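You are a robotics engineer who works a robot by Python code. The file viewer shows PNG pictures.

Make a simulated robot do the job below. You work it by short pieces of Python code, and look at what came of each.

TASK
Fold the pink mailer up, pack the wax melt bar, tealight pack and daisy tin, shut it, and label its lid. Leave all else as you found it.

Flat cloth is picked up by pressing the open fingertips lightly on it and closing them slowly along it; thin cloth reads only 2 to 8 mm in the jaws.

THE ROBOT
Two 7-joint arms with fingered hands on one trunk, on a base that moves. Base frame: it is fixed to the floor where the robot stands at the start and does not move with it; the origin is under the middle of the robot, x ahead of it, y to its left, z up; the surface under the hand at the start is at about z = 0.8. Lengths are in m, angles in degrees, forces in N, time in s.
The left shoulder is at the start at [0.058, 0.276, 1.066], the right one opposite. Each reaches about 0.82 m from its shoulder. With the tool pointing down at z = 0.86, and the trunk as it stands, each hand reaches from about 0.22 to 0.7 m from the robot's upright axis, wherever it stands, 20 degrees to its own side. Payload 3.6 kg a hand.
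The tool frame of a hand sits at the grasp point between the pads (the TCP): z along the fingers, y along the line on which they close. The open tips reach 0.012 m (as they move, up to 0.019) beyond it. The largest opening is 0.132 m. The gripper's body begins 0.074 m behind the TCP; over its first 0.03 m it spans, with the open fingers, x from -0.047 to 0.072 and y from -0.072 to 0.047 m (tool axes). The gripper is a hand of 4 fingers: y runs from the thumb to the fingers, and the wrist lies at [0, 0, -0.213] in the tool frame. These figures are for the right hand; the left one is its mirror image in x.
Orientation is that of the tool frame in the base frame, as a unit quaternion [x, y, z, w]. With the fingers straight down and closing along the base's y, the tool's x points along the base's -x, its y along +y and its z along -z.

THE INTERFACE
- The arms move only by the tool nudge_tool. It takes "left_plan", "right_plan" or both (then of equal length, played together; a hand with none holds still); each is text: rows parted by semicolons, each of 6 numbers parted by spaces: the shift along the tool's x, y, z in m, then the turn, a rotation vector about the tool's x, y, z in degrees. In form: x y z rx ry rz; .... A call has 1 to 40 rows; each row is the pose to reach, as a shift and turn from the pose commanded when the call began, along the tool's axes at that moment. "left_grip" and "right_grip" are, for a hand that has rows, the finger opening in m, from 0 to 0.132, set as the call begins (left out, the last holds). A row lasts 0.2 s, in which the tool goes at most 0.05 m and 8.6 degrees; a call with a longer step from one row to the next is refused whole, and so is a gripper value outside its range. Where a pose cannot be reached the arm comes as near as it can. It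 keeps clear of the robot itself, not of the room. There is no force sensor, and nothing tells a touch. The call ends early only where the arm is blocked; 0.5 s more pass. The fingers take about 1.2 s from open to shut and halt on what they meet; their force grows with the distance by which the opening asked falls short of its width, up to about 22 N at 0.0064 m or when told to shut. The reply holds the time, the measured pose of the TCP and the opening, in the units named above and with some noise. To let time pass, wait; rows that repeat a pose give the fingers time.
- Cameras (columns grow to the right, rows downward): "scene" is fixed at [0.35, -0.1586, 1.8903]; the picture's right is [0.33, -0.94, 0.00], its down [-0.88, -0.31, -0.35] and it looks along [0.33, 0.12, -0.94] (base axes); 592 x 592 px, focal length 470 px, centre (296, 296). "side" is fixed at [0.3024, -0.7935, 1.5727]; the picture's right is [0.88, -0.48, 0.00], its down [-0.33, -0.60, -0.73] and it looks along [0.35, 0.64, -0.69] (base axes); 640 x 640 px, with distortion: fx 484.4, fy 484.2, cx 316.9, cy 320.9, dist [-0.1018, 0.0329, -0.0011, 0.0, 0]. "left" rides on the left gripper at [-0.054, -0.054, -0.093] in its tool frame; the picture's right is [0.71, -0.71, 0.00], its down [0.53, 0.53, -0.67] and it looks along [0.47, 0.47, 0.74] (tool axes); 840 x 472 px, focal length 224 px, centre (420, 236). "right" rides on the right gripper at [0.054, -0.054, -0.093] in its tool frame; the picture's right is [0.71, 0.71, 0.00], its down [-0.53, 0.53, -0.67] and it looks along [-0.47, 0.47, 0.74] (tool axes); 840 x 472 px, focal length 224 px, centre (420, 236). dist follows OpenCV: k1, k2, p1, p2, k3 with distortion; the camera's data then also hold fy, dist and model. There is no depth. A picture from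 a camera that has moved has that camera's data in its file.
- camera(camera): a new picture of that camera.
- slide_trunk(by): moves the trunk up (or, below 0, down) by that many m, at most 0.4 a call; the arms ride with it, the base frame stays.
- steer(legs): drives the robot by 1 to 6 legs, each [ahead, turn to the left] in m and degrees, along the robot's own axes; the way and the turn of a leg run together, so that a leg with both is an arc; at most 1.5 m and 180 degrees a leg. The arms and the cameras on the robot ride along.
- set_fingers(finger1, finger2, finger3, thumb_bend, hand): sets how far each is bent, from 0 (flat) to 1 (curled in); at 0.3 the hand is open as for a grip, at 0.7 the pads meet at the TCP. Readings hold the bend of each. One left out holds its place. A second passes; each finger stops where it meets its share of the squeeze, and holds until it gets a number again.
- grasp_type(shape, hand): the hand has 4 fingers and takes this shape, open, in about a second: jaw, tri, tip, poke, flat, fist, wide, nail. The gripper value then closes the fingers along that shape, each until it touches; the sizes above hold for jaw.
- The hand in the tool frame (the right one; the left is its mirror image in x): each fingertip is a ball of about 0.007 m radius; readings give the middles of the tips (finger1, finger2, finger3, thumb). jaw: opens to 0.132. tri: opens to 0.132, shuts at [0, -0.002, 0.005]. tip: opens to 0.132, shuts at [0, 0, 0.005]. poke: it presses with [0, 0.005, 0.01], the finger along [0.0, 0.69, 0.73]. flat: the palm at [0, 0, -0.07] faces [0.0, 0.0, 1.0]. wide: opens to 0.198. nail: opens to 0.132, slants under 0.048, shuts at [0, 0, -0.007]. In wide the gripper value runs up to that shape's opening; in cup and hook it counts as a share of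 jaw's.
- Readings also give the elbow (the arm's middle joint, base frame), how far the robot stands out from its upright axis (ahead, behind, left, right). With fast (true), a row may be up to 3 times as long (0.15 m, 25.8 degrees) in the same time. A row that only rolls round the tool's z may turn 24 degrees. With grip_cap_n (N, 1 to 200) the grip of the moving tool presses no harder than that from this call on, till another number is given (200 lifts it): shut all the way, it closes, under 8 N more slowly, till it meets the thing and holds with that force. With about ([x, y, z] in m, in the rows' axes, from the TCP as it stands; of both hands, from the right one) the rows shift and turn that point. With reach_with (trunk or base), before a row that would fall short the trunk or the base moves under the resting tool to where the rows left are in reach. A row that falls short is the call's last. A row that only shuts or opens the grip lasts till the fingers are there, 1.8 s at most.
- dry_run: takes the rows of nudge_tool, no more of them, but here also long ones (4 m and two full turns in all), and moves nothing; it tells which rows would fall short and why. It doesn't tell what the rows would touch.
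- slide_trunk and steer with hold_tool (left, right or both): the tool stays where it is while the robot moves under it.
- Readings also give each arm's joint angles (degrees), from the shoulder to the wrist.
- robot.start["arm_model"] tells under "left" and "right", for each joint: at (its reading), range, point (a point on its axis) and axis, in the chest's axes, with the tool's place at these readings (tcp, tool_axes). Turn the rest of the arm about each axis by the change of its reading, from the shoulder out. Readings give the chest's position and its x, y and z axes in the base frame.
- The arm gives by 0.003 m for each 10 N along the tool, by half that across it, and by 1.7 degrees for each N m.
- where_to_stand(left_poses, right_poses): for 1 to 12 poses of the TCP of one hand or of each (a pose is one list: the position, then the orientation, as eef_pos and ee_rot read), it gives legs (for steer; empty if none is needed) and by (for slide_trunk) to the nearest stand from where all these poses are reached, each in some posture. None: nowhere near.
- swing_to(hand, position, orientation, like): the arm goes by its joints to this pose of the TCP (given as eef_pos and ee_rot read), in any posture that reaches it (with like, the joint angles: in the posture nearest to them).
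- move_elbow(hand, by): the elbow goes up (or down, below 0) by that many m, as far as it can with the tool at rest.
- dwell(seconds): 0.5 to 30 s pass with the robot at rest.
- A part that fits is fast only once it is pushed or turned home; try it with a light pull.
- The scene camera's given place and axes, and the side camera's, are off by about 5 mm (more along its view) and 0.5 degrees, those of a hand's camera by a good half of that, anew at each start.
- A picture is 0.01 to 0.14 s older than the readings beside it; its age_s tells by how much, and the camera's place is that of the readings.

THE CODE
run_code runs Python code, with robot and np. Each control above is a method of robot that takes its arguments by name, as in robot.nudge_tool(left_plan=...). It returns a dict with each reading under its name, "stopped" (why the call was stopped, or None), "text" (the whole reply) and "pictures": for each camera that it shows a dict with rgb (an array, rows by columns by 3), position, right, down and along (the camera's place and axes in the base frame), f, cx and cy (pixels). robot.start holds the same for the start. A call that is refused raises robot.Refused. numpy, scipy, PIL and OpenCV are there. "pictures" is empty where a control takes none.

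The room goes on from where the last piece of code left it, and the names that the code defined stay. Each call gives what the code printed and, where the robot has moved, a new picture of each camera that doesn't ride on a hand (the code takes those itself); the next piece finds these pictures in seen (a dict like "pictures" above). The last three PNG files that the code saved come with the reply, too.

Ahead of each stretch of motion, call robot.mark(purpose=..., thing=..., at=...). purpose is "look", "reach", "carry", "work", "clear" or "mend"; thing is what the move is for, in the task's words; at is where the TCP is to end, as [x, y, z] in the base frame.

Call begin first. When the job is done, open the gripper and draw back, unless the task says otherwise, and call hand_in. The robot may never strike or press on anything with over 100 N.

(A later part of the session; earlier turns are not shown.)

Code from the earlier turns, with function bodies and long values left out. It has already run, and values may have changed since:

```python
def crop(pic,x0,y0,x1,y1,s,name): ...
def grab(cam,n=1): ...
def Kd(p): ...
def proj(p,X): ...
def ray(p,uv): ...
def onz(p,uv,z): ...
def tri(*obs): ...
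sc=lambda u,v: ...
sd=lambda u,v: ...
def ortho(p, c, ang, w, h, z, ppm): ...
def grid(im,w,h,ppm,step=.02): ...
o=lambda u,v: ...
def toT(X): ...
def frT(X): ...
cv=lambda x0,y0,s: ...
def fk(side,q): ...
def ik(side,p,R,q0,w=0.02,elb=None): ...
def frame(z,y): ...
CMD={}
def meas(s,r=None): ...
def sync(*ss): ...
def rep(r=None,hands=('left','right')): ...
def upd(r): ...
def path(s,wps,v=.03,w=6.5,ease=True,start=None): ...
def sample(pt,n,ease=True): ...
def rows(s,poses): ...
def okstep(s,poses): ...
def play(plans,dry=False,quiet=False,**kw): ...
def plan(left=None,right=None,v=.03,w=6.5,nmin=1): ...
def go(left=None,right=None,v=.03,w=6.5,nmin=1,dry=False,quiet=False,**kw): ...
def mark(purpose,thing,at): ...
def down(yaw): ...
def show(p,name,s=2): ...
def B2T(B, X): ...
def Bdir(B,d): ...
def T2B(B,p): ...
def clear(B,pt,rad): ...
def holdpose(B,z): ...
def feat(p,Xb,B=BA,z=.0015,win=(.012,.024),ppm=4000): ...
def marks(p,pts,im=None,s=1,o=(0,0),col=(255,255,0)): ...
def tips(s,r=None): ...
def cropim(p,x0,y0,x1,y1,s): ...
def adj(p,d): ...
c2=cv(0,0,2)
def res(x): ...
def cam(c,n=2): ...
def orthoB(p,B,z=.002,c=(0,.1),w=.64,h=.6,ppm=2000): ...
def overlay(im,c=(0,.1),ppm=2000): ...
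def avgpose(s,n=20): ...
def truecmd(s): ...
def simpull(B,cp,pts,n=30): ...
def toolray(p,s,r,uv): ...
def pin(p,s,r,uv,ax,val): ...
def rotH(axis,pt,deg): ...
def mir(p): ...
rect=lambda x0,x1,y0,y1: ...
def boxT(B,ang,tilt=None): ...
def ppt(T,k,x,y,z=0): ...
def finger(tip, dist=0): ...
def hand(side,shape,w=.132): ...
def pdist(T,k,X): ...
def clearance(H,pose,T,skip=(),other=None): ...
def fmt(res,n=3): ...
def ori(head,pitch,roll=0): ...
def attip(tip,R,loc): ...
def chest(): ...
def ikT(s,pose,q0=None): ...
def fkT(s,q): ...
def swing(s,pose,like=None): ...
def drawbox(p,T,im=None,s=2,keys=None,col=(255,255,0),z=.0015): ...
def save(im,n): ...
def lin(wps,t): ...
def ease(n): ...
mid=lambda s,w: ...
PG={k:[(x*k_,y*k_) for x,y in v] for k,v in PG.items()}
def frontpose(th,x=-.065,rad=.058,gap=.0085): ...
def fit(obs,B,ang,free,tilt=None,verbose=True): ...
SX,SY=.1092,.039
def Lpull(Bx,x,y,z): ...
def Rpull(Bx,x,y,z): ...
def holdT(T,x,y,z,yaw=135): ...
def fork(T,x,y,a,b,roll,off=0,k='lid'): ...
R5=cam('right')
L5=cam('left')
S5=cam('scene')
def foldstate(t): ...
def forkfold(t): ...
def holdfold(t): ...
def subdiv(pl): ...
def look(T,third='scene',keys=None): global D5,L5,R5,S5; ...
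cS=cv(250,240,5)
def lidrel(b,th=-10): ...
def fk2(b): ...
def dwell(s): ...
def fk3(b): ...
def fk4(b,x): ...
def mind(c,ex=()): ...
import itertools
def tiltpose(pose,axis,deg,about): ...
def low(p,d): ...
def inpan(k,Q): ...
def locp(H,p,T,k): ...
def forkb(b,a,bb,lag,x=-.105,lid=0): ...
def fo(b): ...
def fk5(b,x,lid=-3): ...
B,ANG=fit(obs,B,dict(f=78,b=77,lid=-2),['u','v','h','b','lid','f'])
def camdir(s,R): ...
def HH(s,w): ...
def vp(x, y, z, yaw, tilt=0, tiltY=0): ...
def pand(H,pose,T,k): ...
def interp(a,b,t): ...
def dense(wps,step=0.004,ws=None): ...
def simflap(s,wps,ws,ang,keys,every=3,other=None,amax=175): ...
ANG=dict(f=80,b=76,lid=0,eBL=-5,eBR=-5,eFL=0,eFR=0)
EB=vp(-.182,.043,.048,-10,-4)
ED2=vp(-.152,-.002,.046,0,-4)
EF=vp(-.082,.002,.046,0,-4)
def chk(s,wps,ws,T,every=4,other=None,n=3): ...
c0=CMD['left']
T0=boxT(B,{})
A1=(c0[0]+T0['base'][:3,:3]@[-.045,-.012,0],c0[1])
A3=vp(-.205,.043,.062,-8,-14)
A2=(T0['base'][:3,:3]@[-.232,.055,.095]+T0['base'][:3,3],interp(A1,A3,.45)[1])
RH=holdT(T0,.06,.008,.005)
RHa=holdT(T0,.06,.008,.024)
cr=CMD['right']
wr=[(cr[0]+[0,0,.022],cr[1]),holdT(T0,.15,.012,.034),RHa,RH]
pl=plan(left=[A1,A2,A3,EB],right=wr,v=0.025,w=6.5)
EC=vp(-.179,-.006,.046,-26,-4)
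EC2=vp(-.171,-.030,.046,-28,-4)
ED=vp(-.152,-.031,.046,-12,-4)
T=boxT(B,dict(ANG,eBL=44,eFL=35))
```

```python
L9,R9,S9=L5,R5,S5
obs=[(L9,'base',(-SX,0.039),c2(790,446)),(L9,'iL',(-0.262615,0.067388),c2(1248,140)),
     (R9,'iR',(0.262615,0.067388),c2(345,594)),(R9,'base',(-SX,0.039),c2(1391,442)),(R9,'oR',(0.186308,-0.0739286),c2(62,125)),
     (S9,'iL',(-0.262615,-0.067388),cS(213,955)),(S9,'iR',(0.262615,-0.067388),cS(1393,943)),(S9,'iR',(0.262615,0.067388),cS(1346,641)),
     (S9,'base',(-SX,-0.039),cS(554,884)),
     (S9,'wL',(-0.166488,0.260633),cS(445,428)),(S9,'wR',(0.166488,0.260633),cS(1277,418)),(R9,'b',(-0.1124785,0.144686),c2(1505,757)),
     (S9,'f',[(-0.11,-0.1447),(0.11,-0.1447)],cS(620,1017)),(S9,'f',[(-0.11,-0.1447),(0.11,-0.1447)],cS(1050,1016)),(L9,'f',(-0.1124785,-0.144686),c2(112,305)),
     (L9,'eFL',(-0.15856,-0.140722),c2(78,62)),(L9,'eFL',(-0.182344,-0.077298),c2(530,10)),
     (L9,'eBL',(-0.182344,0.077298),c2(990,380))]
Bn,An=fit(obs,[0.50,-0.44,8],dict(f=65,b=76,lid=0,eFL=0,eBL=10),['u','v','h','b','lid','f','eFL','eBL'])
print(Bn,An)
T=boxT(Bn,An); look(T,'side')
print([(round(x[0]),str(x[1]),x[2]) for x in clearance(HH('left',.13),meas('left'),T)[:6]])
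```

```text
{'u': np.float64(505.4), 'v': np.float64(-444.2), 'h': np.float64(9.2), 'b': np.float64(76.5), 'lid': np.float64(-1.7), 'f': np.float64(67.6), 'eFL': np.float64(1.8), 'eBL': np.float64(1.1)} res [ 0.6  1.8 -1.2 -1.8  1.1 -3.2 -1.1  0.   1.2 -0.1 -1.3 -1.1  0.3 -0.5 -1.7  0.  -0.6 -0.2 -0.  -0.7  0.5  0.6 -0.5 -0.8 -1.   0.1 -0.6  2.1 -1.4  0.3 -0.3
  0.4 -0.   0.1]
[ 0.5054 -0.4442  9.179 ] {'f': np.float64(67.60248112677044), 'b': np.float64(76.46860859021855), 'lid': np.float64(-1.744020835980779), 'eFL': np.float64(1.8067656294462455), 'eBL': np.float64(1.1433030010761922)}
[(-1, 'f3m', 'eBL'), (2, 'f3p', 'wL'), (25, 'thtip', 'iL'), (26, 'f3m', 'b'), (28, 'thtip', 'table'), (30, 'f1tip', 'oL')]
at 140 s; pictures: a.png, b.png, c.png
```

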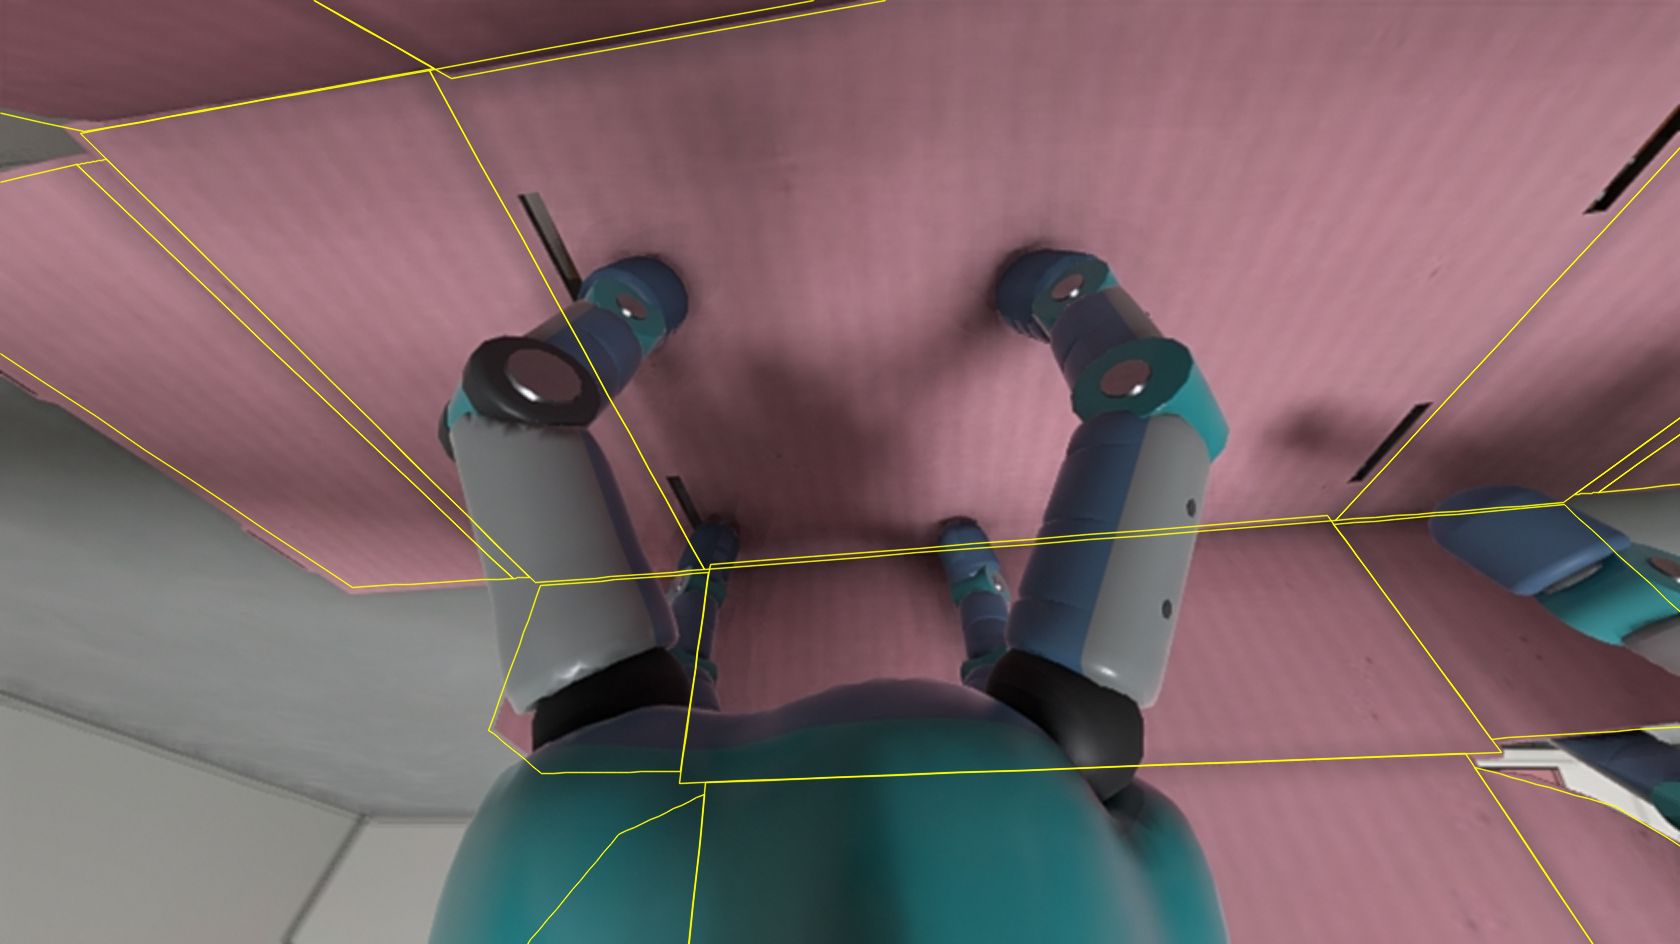

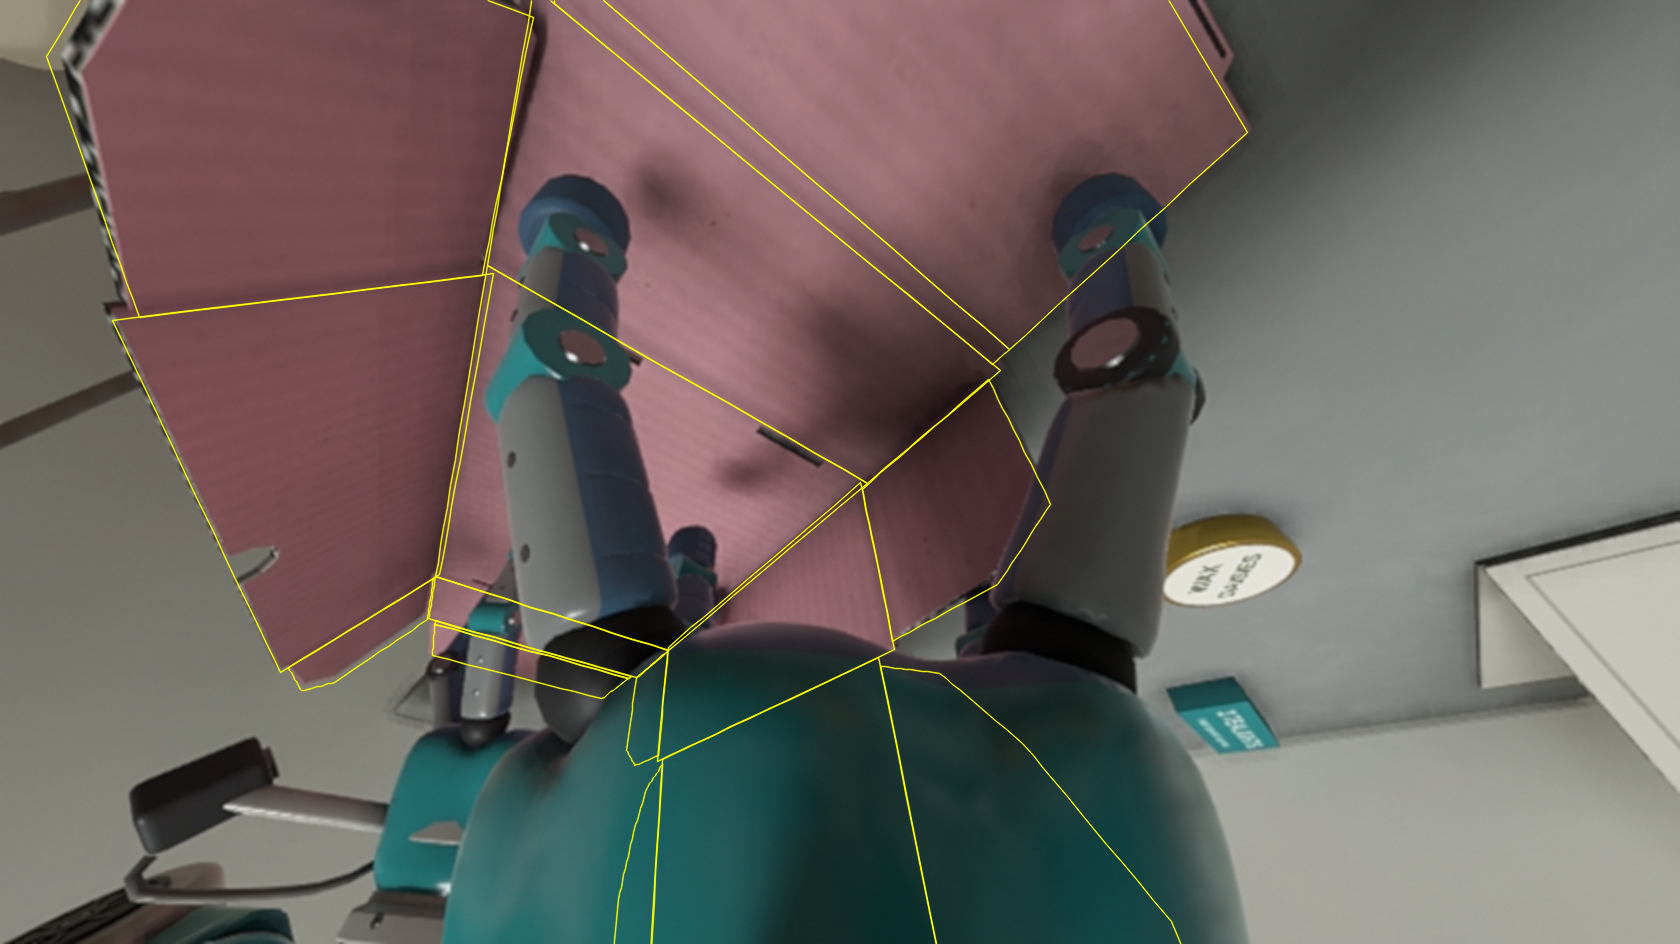

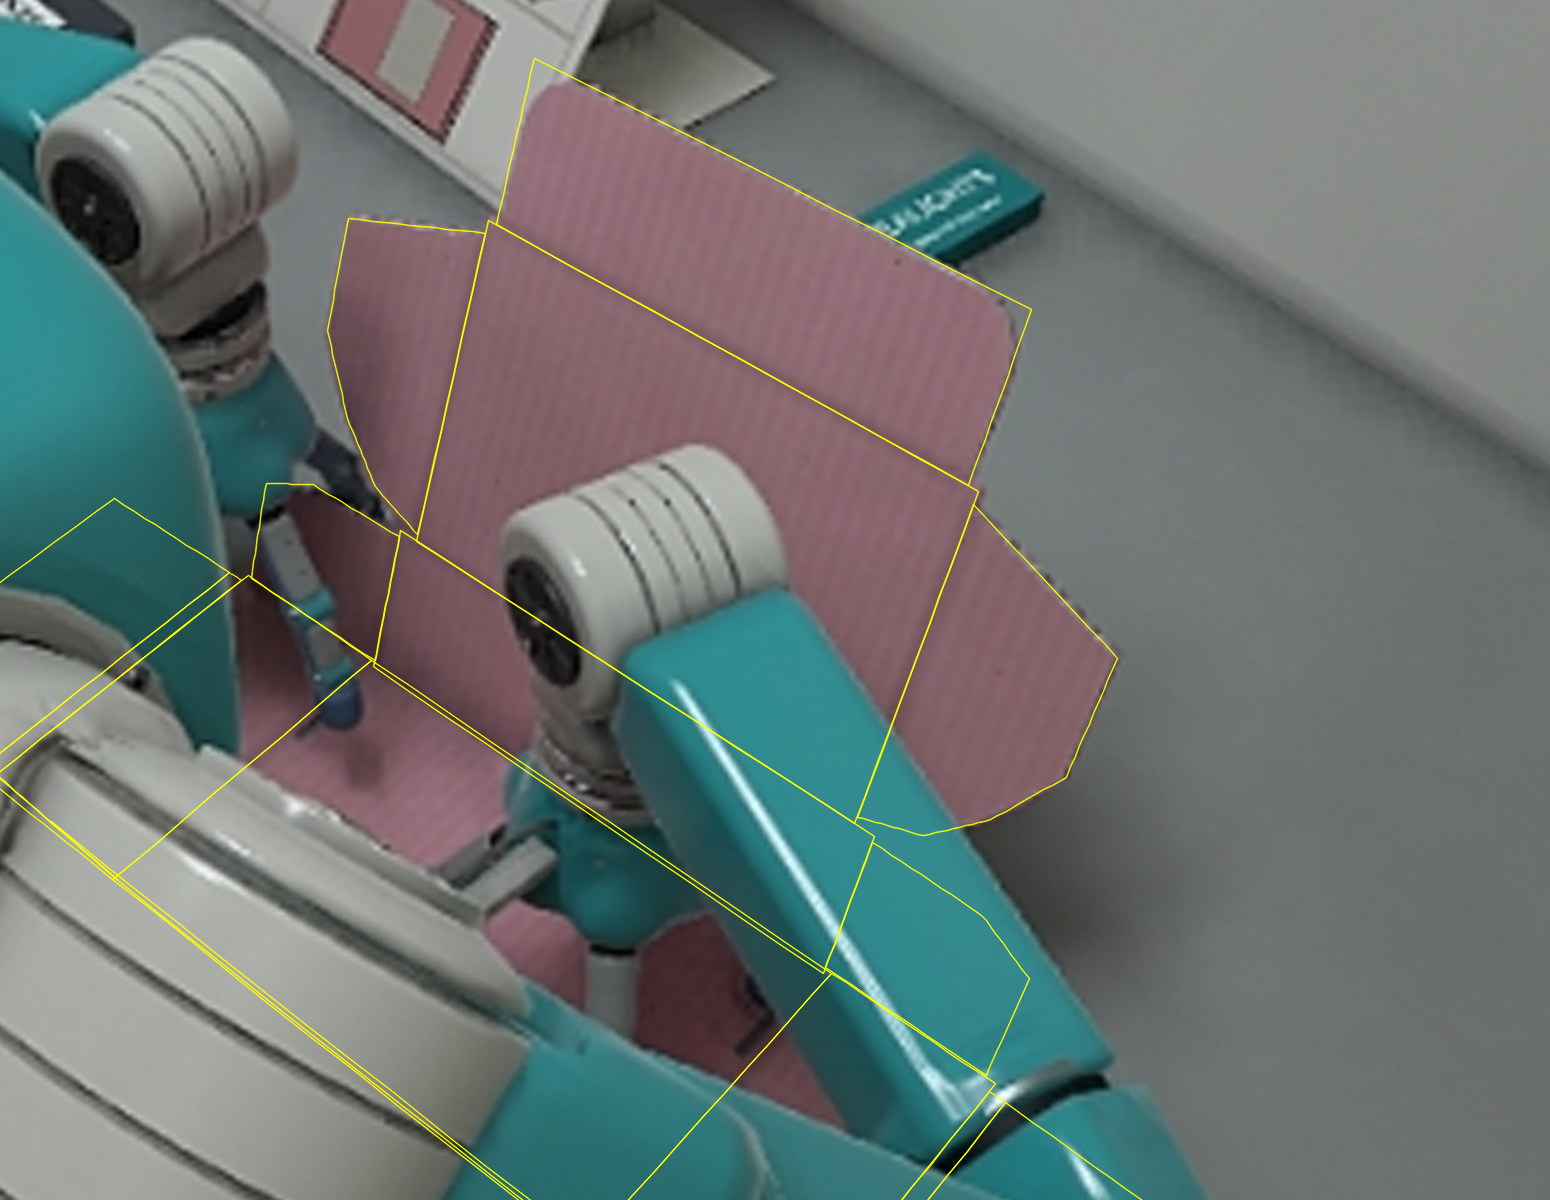

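```python
B=Bn.copy(); ANG=dict(f=67.6,b=76,lid=-1); T0=boxT(B,{}); T=boxT(B,ANG)
def inB(p): return (np.linalg.inv(boxT(B,{})['base'])@np.r_[p,1])[:3]
print('L',inB(meas('left')[0]).round(4),[inB(p).round(3).tolist() for p in tips('left')])
print('R',inB(meas('right')[0]).round(4),[inB(p).round(3).tolist() for p in tips('right')])
def world(H,pose): return H[1]@pose[1].T+pose[0]
def alld(H,pose,T,keys=None,oth=None):
    W=world(H,pose); out={}
    for k in (keys or T.keys()):
        if k in PG: out[k]=pdist(T,k,W)-H[2]
    tb=np.where(W[:,0]>0.4945,np.abs(W[:,2]-0.8),np.hypot(W[:,0]-0.4945,np.maximum(W[:,2]-0.8,0)))
    tb=np.where((W[:,0]>0.4945)&(W[:,2]<0.8),-tb,tb)
    out['table']=tb-H[2]
    if oth is not None:
        W2=world(*oth); out['other']=(np.linalg.norm(W[:,None]-W2[None],axis=2)-H[2][:,None]-oth[0][2][None]).min(1)
    return out
def worst(H,D,ex=(),n=3):
    L=[]
    for k,d in D.items():
        d=d.copy()
        for a,b in ex:
            if b==k: d[np.char.startswith(H[0],a)]=9
        i=np.argmin(d); L.append((round(d[i]*1e3),str(H[0][i]),k))
    return sorted(L)[:n]
def tipose(H,name,tip,yaw,tilt=0,tiltY=0):
    R=vp(0,0,0,yaw,tilt,tiltY)[1]; loc=H[1][list(H[0]).index(name)]
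    return (tip-R@loc,R)
OTH=(HH('right',.10),meas('right'))
for w in (0.05,0.066):
  H=HH('left',w)
  for e in (0,25,50,75,100,120,138):
    Te=boxT(B,dict(ANG,eBL=e,b=76+6*np.cos(np.radians(e))*min(e/45,1)))
    tip=ppt(Te,'eBL',-.168,.095,-.0085); best=[]
    for yaw,tl,ty in itertools.product((-20,0,20,40),(0,-10,-20,-30),(-10,0,10)):
        p=tipose(H,'f3tip',tip,yaw,tl,ty); D=alld(H,p,Te,oth=OTH)
        wv=worst(H,D,[('f3','eBL')],2); d3=D['eBL'][np.isin(H[0],['f3p','f3m'])].min()*1e3
        best.append((min(wv[0][0],12)+min(round(d3),4)*2-0.02*(abs(yaw)+abs(tl)+abs(ty)),yaw,tl,ty,round(d3),wv))
    best.sort(key=lambda x:-x[0]); print(w,e,inB(tip).round(3),[b[1:] for b in best[:2]])
```

```text
L [-0.1562  0.0304  0.0449] [[-0.166, -0.037, 0.039], [-0.084, 0.02, 0.045], [-0.145, 0.099, 0.038], [-0.228, 0.041, 0.035]]
R [0.0549 0.0128 0.0153] [[0.009, -0.023, 0.01], [0.018, 0.06, 0.01], [0.101, 0.049, 0.01], [0.09, -0.032, 0.01]]
0.05 0 [-0.168  0.087  0.02 ] [(0, -20, 10, -2, [(2, 'palm', 'wL'), (5, 'thtip', 'iL')]), (20, -30, 10, -2, [(1, 'f2p', 'wL'), (2, 'f2m', 'eBL')])]
0.05 25 [-0.166  0.062  0.025] [(20, -30, 10, 2, [(10, 'f2m', 'eBL'), (13, 'thtip', 'oL')]), (0, -20, 10, 1, [(10, 'thtip', 'iL'), (10, 'thtip', 'sL')])]
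0.05 50 [-0.155  0.041  0.029] [(20, -30, 10, 5, [(15, 'f2m', 'eBL'), (16, 'thtip', 'oL')]), (40, -30, 0, 4, [(11, 'f2m', 'eBL'), (17, 'thtip', 'oL')])]
0.05 75 [-0.135  0.028  0.033] [(0, -20, 0, 4, [(12, 'thtip', 'oL'), (19, 'f2m', 'eBL')]), (0, -20, 10, 4, [(17, 'f2m', 'eBL'), (18, 'thtip', 'oL')])]
0.05 100 [-0.111  0.025  0.036] [(0, -20, 0, 5, [(15, 'thtip', 'oL'), (19, 'f2m', 'eBL')]), (0, -20, 10, 5, [(16, 'f2m', 'eBL'), (21, 'thtip', 'oL')])]
0.05 120 [-0.092  0.03   0.037] [(0, -10, -10, 5, [(16, 'f1tip', 'base'), (16, 'thtip', 'oL')]), (0, -20, 0, 6, [(16, 'thtip', 'oL'), (17, 'thtip', 'base')])]
0.05 138 [-0.077  0.039  0.035] [(0, -10, -10, 5, [(14, 'f1tip', 'base'), (15, 'thtip', 'oL')]), (20, -10, 0, 4, [(21, 'f2tip', 'eBL'), (22, 'thtip', 'base')])]
0.066 0 [-0.168  0.087  0.02 ] [(-20, -10, 10, -2, [(5, 'thtip', 'iL'), (6, 'palm', 'wL')]), (20, -30, 10, -2, [(5, 'f2p', 'wL'), (7, 'thtip', 'oL')])]
0.066 25 [-0.166  0.062  0.025] [(20, -30, 10, 2, [(12, 'thtip', 'oL'), (12, 'thtip', 'sL')]), (20, -20, 10, 1, [(12, 'palm', 'wL'), (15, 'f3tip', 'oL')])]
0.066 50 [-0.155  0.041  0.029] [(20, -30, 10, 5, [(16, 'thtip', 'oL'), (18, 'thtip', 'sL')]), (40, -30, 0, 4, [(16, 'thtip', 'oL'), (20, 'f2m', 'eBL')])]
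0.066 75 [-0.135  0.028  0.033] [(0, -20, 10, 4, [(17, 'thtip', 'oL'), (20, 'thtip', 'sL')]), (20, -20, 0, 4, [(15, 'thtip', 'oL'), (26, 'f3tip', 'table')])]
0.066 100 [-0.111  0.025  0.036] [(0, -20, 0, 5, [(13, 'thtip', 'oL'), (21, 'f1p', 'eFL')]), (0, -20, 10, 5, [(20, 'thtip', 'oL'), (26, 'f3tip', 'base')])]
0.066 120 [-0.092  0.03   0.037] [(0, -10, -10, 5, [(13, 'f1tip', 'base'), (13, 'thtip', 'oL')]), (0, -20, 0, 6, [(13, 'thtip', 'oL'), (18, 'thtip', 'base')])]
0.066 138 [-0.077  0.039  0.035] [(0, -20, 0, 6, [(12, 'thtip', 'base'), (12, 'thtip', 'oL')]), (20, -10, 0, 5, [(21, 'thtip', 'base'), (24, 'f2p', 'other')])]
at 140 s; pictures: none, as the robot has not moved
```

```python
WE=0.06; HE=HH('left',WE)
print([(str(n),p.round(3).tolist()) for n,p in zip(HE[0],HE[1]) if n.startswith('f3')][5:])
def earB(e,b=None):
    b=76+6*np.cos(np.radians(e))*min(e/45,1) if b is None else b
    Te=boxT(B,dict(ANG,eBL=e,b=b)); tip=ppt(Te,'eBL',-.167,.095,-.0085)
    return tipose(HE,'f3tip',tip,0,-20,np.interp(e,[30,100],[10,0])),Te
for e in (20,30,45,60,80,100,120,138):
    p,Te=earB(e); print(e,inB(p[0]).round(3),worst(HE,alld(HE,p,Te,oth=OTH),[('f3','eBL')]))
c0=CMD['left']; M1=interp(c0,earB(30)[0],.5); M1=(M1[0]+T0['base'][:3,:3]@[-.006,.006,.002],M1[1])
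for ws in ([.132,.10,.06],[.132,.06,.06],[.132,.125,.08]):
    _=simflap('left',[c0,M1,earB(30)[0]],ws,dict(ANG,eBL=0),['eBL'],every=4); print()
```

```text
[('f3p', [0.05, 0.0, -0.047]), ('f3p', [0.052, 0.0, -0.041]), ('f3p', [0.055, 0.0, -0.035]), ('f3m', [0.051, 0.0, -0.03]), ('f3m', [0.048, 0.0, -0.026]), ('f3m', [0.044, 0.0, -0.021]), ('f3m', [0.041, 0.0, -0.017]), ('f3m', [0.037, 0.0, -0.012]), ('f3d', [0.037, 0.0, -0.008]), ('f3d', [0.037, 0.0, -0.003]), ('f3d', [0.037, 0.0, 0.001]), ('f3tip', [0.037, 0.0, 0.005])]
20 [-0.168  0.032  0.035] [(8, 'thtip', 'iL'), (10, 'thtip', 'sL'), (11, 'thtip', 'table')]
30 [-0.166  0.023  0.037] [(10, 'thtip', 'iL'), (11, 'thtip', 'sL'), (13, 'thtip', 'table')]
45 [-0.159  0.009  0.037] [(10, 'thtip', 'iL'), (10, 'thtip', 'sL'), (11, 'thtip', 'oL')]
60 [-0.149 -0.001  0.039] [(11, 'thtip', 'oL'), (12, 'thtip', 'sL'), (14, 'thtip', 'iL')]
80 [-0.132 -0.009  0.04 ] [(13, 'thtip', 'oL'), (22, 'thtip', 'sL'), (25, 'f2m', 'eBL')]
100 [-0.113 -0.011  0.041] [(14, 'thtip', 'oL'), (25, 'f2m', 'eBL'), (26, 'f1p', 'eFL')]
120 [-0.094 -0.006  0.041] [(14, 'thtip', 'oL'), (17, 'thtip', 'base'), (22, 'thtip', 'table')]
138 [-0.079  0.003  0.04 ] [(12, 'thtip', 'base'), (13, 'thtip', 'oL'), (16, 'thtip', 'table')]
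0.14 w0.127 eBL    4 f3m d  0 (-151,144,-8)  ||  f3p/wL:4 thtip/iL:24
0.71 w0.109 eBL    3 f3m d  0 (-162,140,-8)  ||  f3p/wL:13 thtip/iL:19
1.00 w0.100 eBL    6 f3m d  0 (-165,125,-8)  ||  thtip/iL:17 f3p/wL:20
1.29 w0.089 eBL   14 f3m d  0 (-167,121,-8)  ||  thtip/iL:14 thtip/table:17
1.86 w0.066 eBL   28 f3tip d  1 (-166,96,-8)  ||  thtip/iL:10 thtip/sL:12
2.00 w0.060 eBL   32 f3tip d  1 (-167,94,-8)  ||  thtip/iL:10 thtip/sL:11

0.08 w0.126 eBL    5 f3m d  0 (-150,144,-7)  ||  f3p/wL:3 thtip/iL:25
0.38 w0.104 eBL    9 f3m d  0 (-155,130,-8)  ||  f3p/wL:8 thtip/iL:23
0.69 w0.082 eBL   19 f3m d  1 (-161,126,-9)  ||  f3p/wL:15 thtip/iL:21
1.00 w0.060 eBL   26 f3m d  0 (-169,122,-8)  ||  palm/wL:20 thtip/iL:21
1.57 w0.060 eBL   29 f3m d  1 (-171,115,-9)  ||  thtip/iL:14 thtip/sL:16
2.00 w0.060 eBL   32 f3tip d  1 (-167,94,-8)  ||  thtip/iL:10 thtip/sL:11

0.14 w0.131 eBL    2 f3m d  0 (-151,144,-7)  ||  f3p/wL:4 thtip/iL:24
0.71 w0.127 eBL    0 f3m d  1 (-162,140,-9)  ||  f3p/wL:14 thtip/iL:17
1.00 w0.125 eBL    0 f3m d  4 (-168,138,-11)  ||  thtip/iL:14 thtip/table:17
1.25 w0.114 eBL    1 f3m d  0 (-169,134,-8)  ||  thtip/iL:12 thtip/table:14
1.75 w0.091 eBL   15 f3m d  1 (-168,114,-9)  ||  thtip/iL:8 thtip/table:11
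2.00 w0.080 eBL   22 f3tip d  0 (-164,94,-7)  ||  thtip/iL:6 thtip/table:10
at 140 s; pictures: none, as the robot has not moved
```

```python
mark('work','back-left ear of the pink mailer',earB(138)[0][0])
r=go(left=[M1,earB(30)[0]],v=0.008,w=5,left_grip=WE); rep()
look(earB(30)[1],'scene')
```

```text
TEXT ["left joints allow a turn about the tool's z of: [170.0, -210.0]"]
left p [ 0.5023 -0.2772  0.8369] err mm [ 1.  -0.1 -0. ] rot err [0.4 0.1 0. ] w 0.0713 q [31.4, 30.3, -51.5, 115.6, 58.9, -88.0, -12.4] elbow [0.387 0.049 0.981]
left p [ 0.5023 -0.2772  0.8369] err mm [ 1.  -0.1 -0. ] rot err [0.4 0.1 0. ] w 0.0713 q [31.4, 30.3, -51.5, 115.6, 58.9, -88.0, -12.4] elbow [0.387 0.049 0.981]
right p [ 0.5269 -0.4964  0.8154] err mm [ 1.5  0.1 10.4] rot err [ 0.3 -0.2  0.7] w 0.101 q [33.1, 34.2, -57.5, 118.9, 46.3, -100.6, 31.4] elbow [ 0.447 -0.773  0.998]
at 142 s; pictures: scene, side, a.png, b.png, c.png
```

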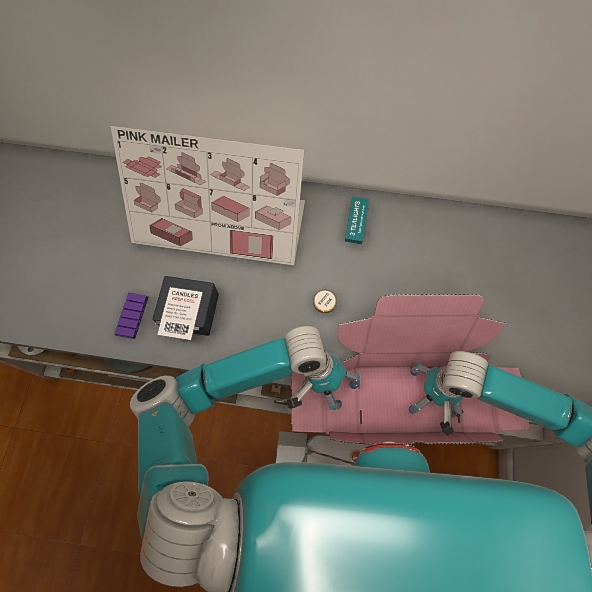

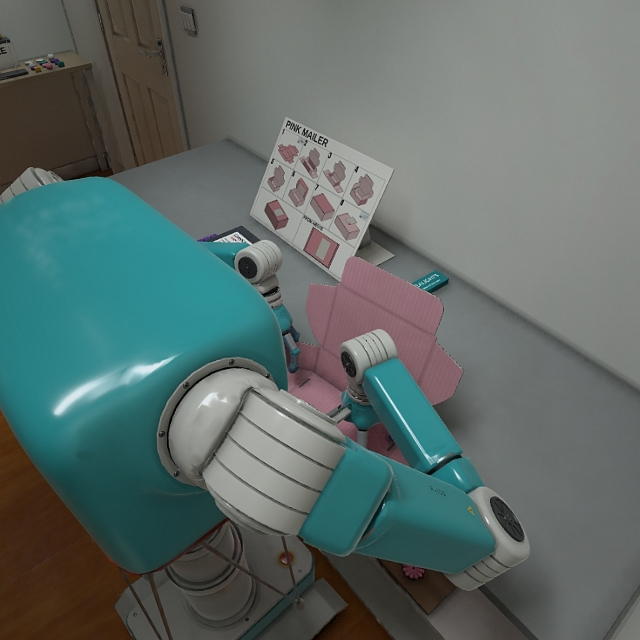

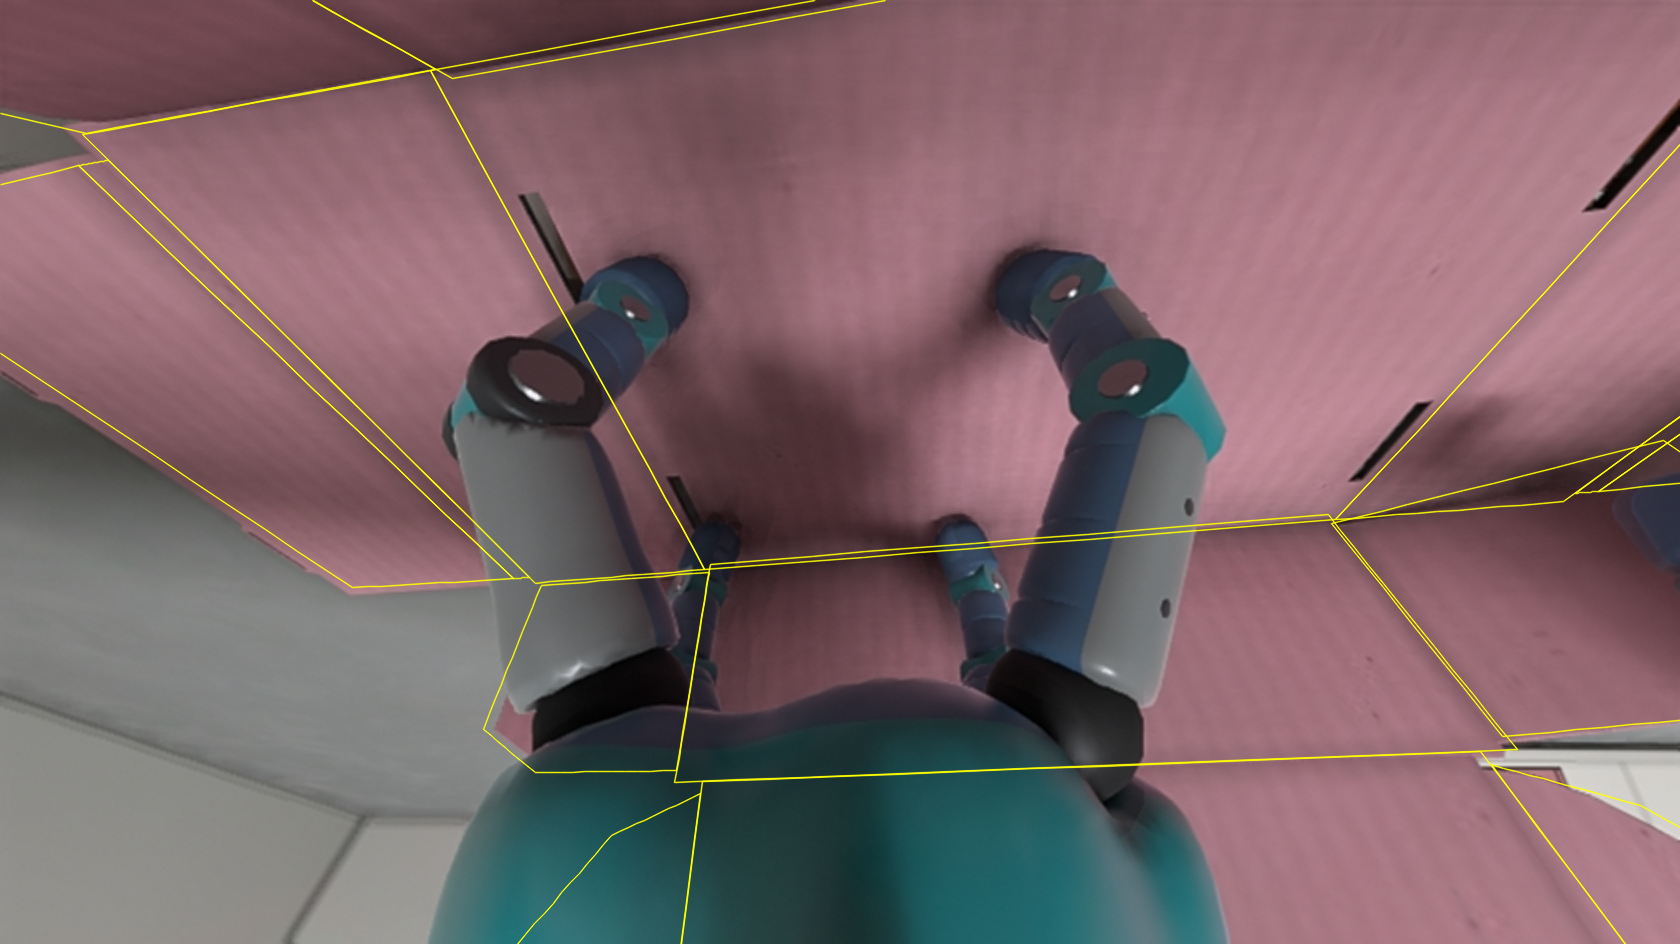

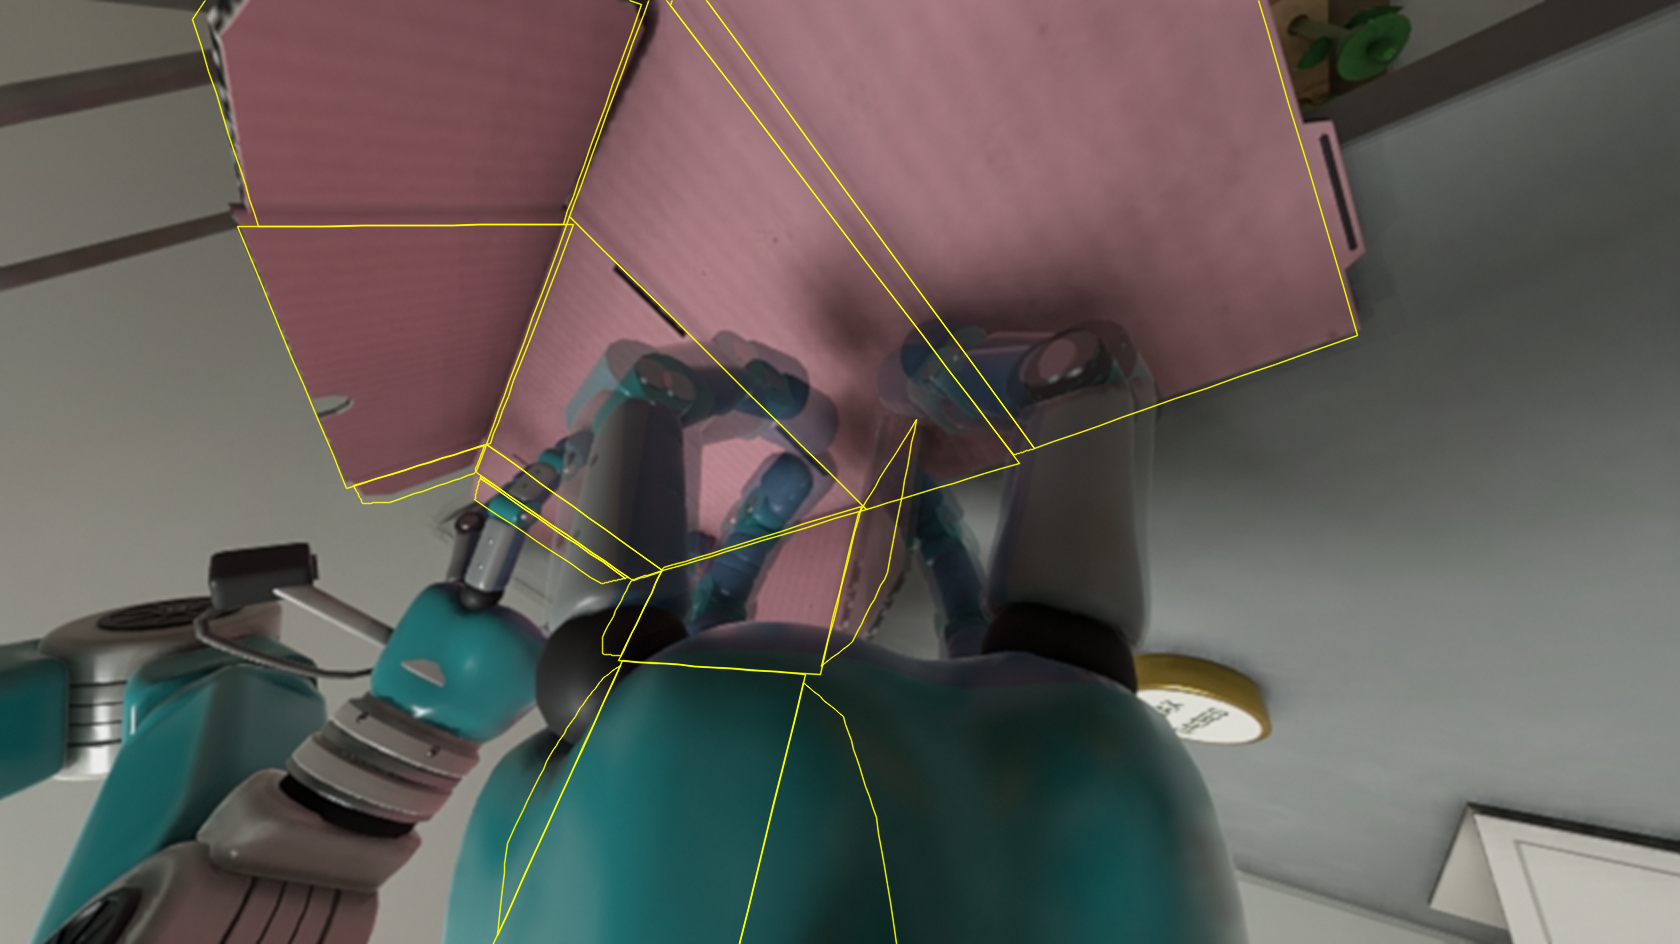

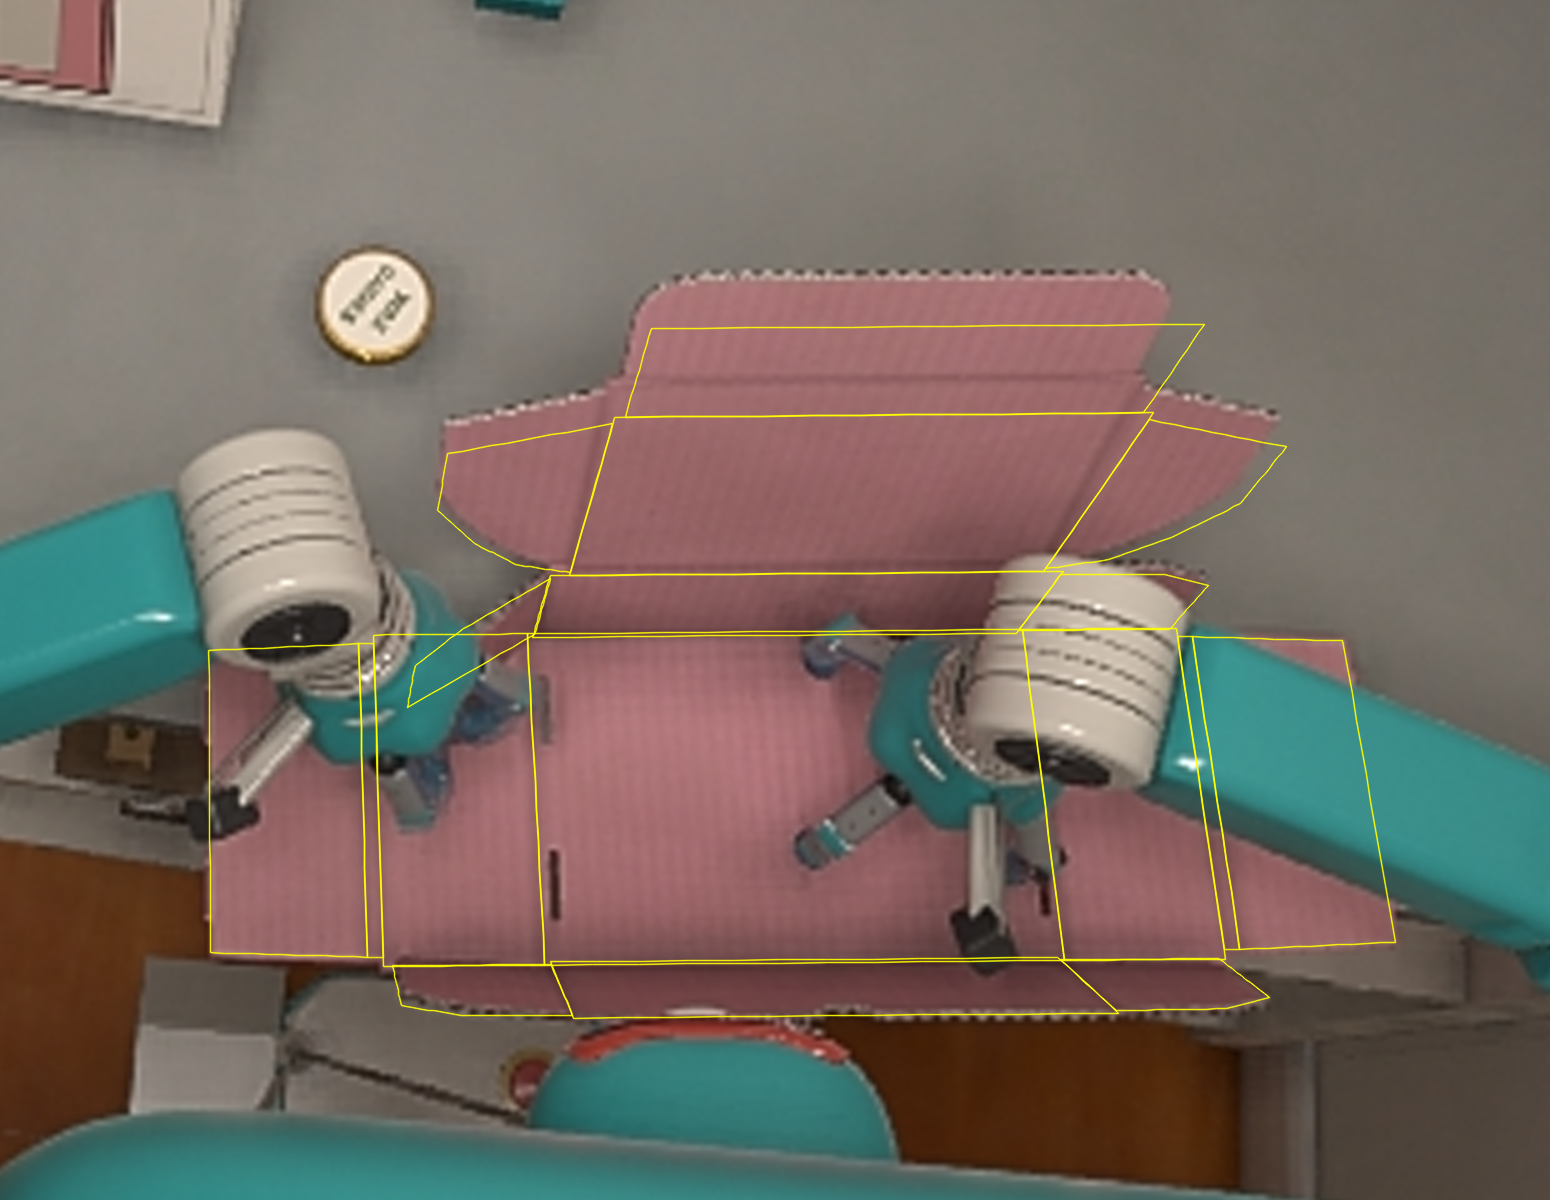

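```python
r=robot.camera(camera='left'); upd(r); rep()
print(r['left_fingertips'],r['left_bend'],r['clock'])
look(boxT(B,dict(ANG,eBL=35)),'scene')
```

```text
left p [ 0.5023 -0.2772  0.8369] err mm [ 1.  -0.1 -0. ] rot err [0.4 0.1 0. ] w 0.0713 q [31.4, 30.3, -51.5, 115.6, 58.9, -88.0, -12.4] elbow [0.387 0.049 0.981]
right p [ 0.5269 -0.4964  0.8154] err mm [ 1.5  0.1 10.4] rot err [ 0.3 -0.2  0.7] w 0.101 q [33.1, 34.2, -57.5, 118.9, 46.3, -100.6, 31.4] elbow [ 0.447 -0.773  0.998]
Traceback (most recent call last):
  File "code90", line 2, in <module>
    print(r['left_fingertips'],r['left_bend'],r['clock'])
          ~^^^^^^^^^^^^^^^^^^^
KeyError: 'left_fingertips'
at 143 s; pictures: none, as the robot has not moved
```

```python
print(r.keys())
r=dwell(0.5); rep()
print(r['left_fingertips'],r['left_bend'],r['clock'])
look(boxT(B,dict(ANG,eBL=35)),'scene')
```

```text
dict_keys(['stopped', 'text', 'taken', 'pictures'])
left p [ 0.5022 -0.2772  0.8374] err mm [ 1.  -0.1  0.5] rot err [0.4 0.1 0. ] w 0.06 q [31.4, 30.3, -51.5, 115.7, 58.9, -88.1, -12.3] elbow [0.387 0.049 0.981]
right p [ 0.527  -0.4961  0.8156] err mm [ 1.7  0.4 10.6] rot err [ 0.4 -0.3  0.4] w 0.0999 q [33.1, 34.2, -57.4, 119.0, 46.1, -100.5, 31.6] elbow [ 0.448 -0.776  0.995]
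[[-0.0365, 0.0, 0.0044], [0.0003, 0.0371, 0.0049], [0.0365, 0.0005, 0.0048], [-0.0002, -0.0366, 0.0041]] [0.52, 0.52, 0.52, 0.52] 143.4
at 143 s; pictures: scene, side, a.png, b.png, c.png
```

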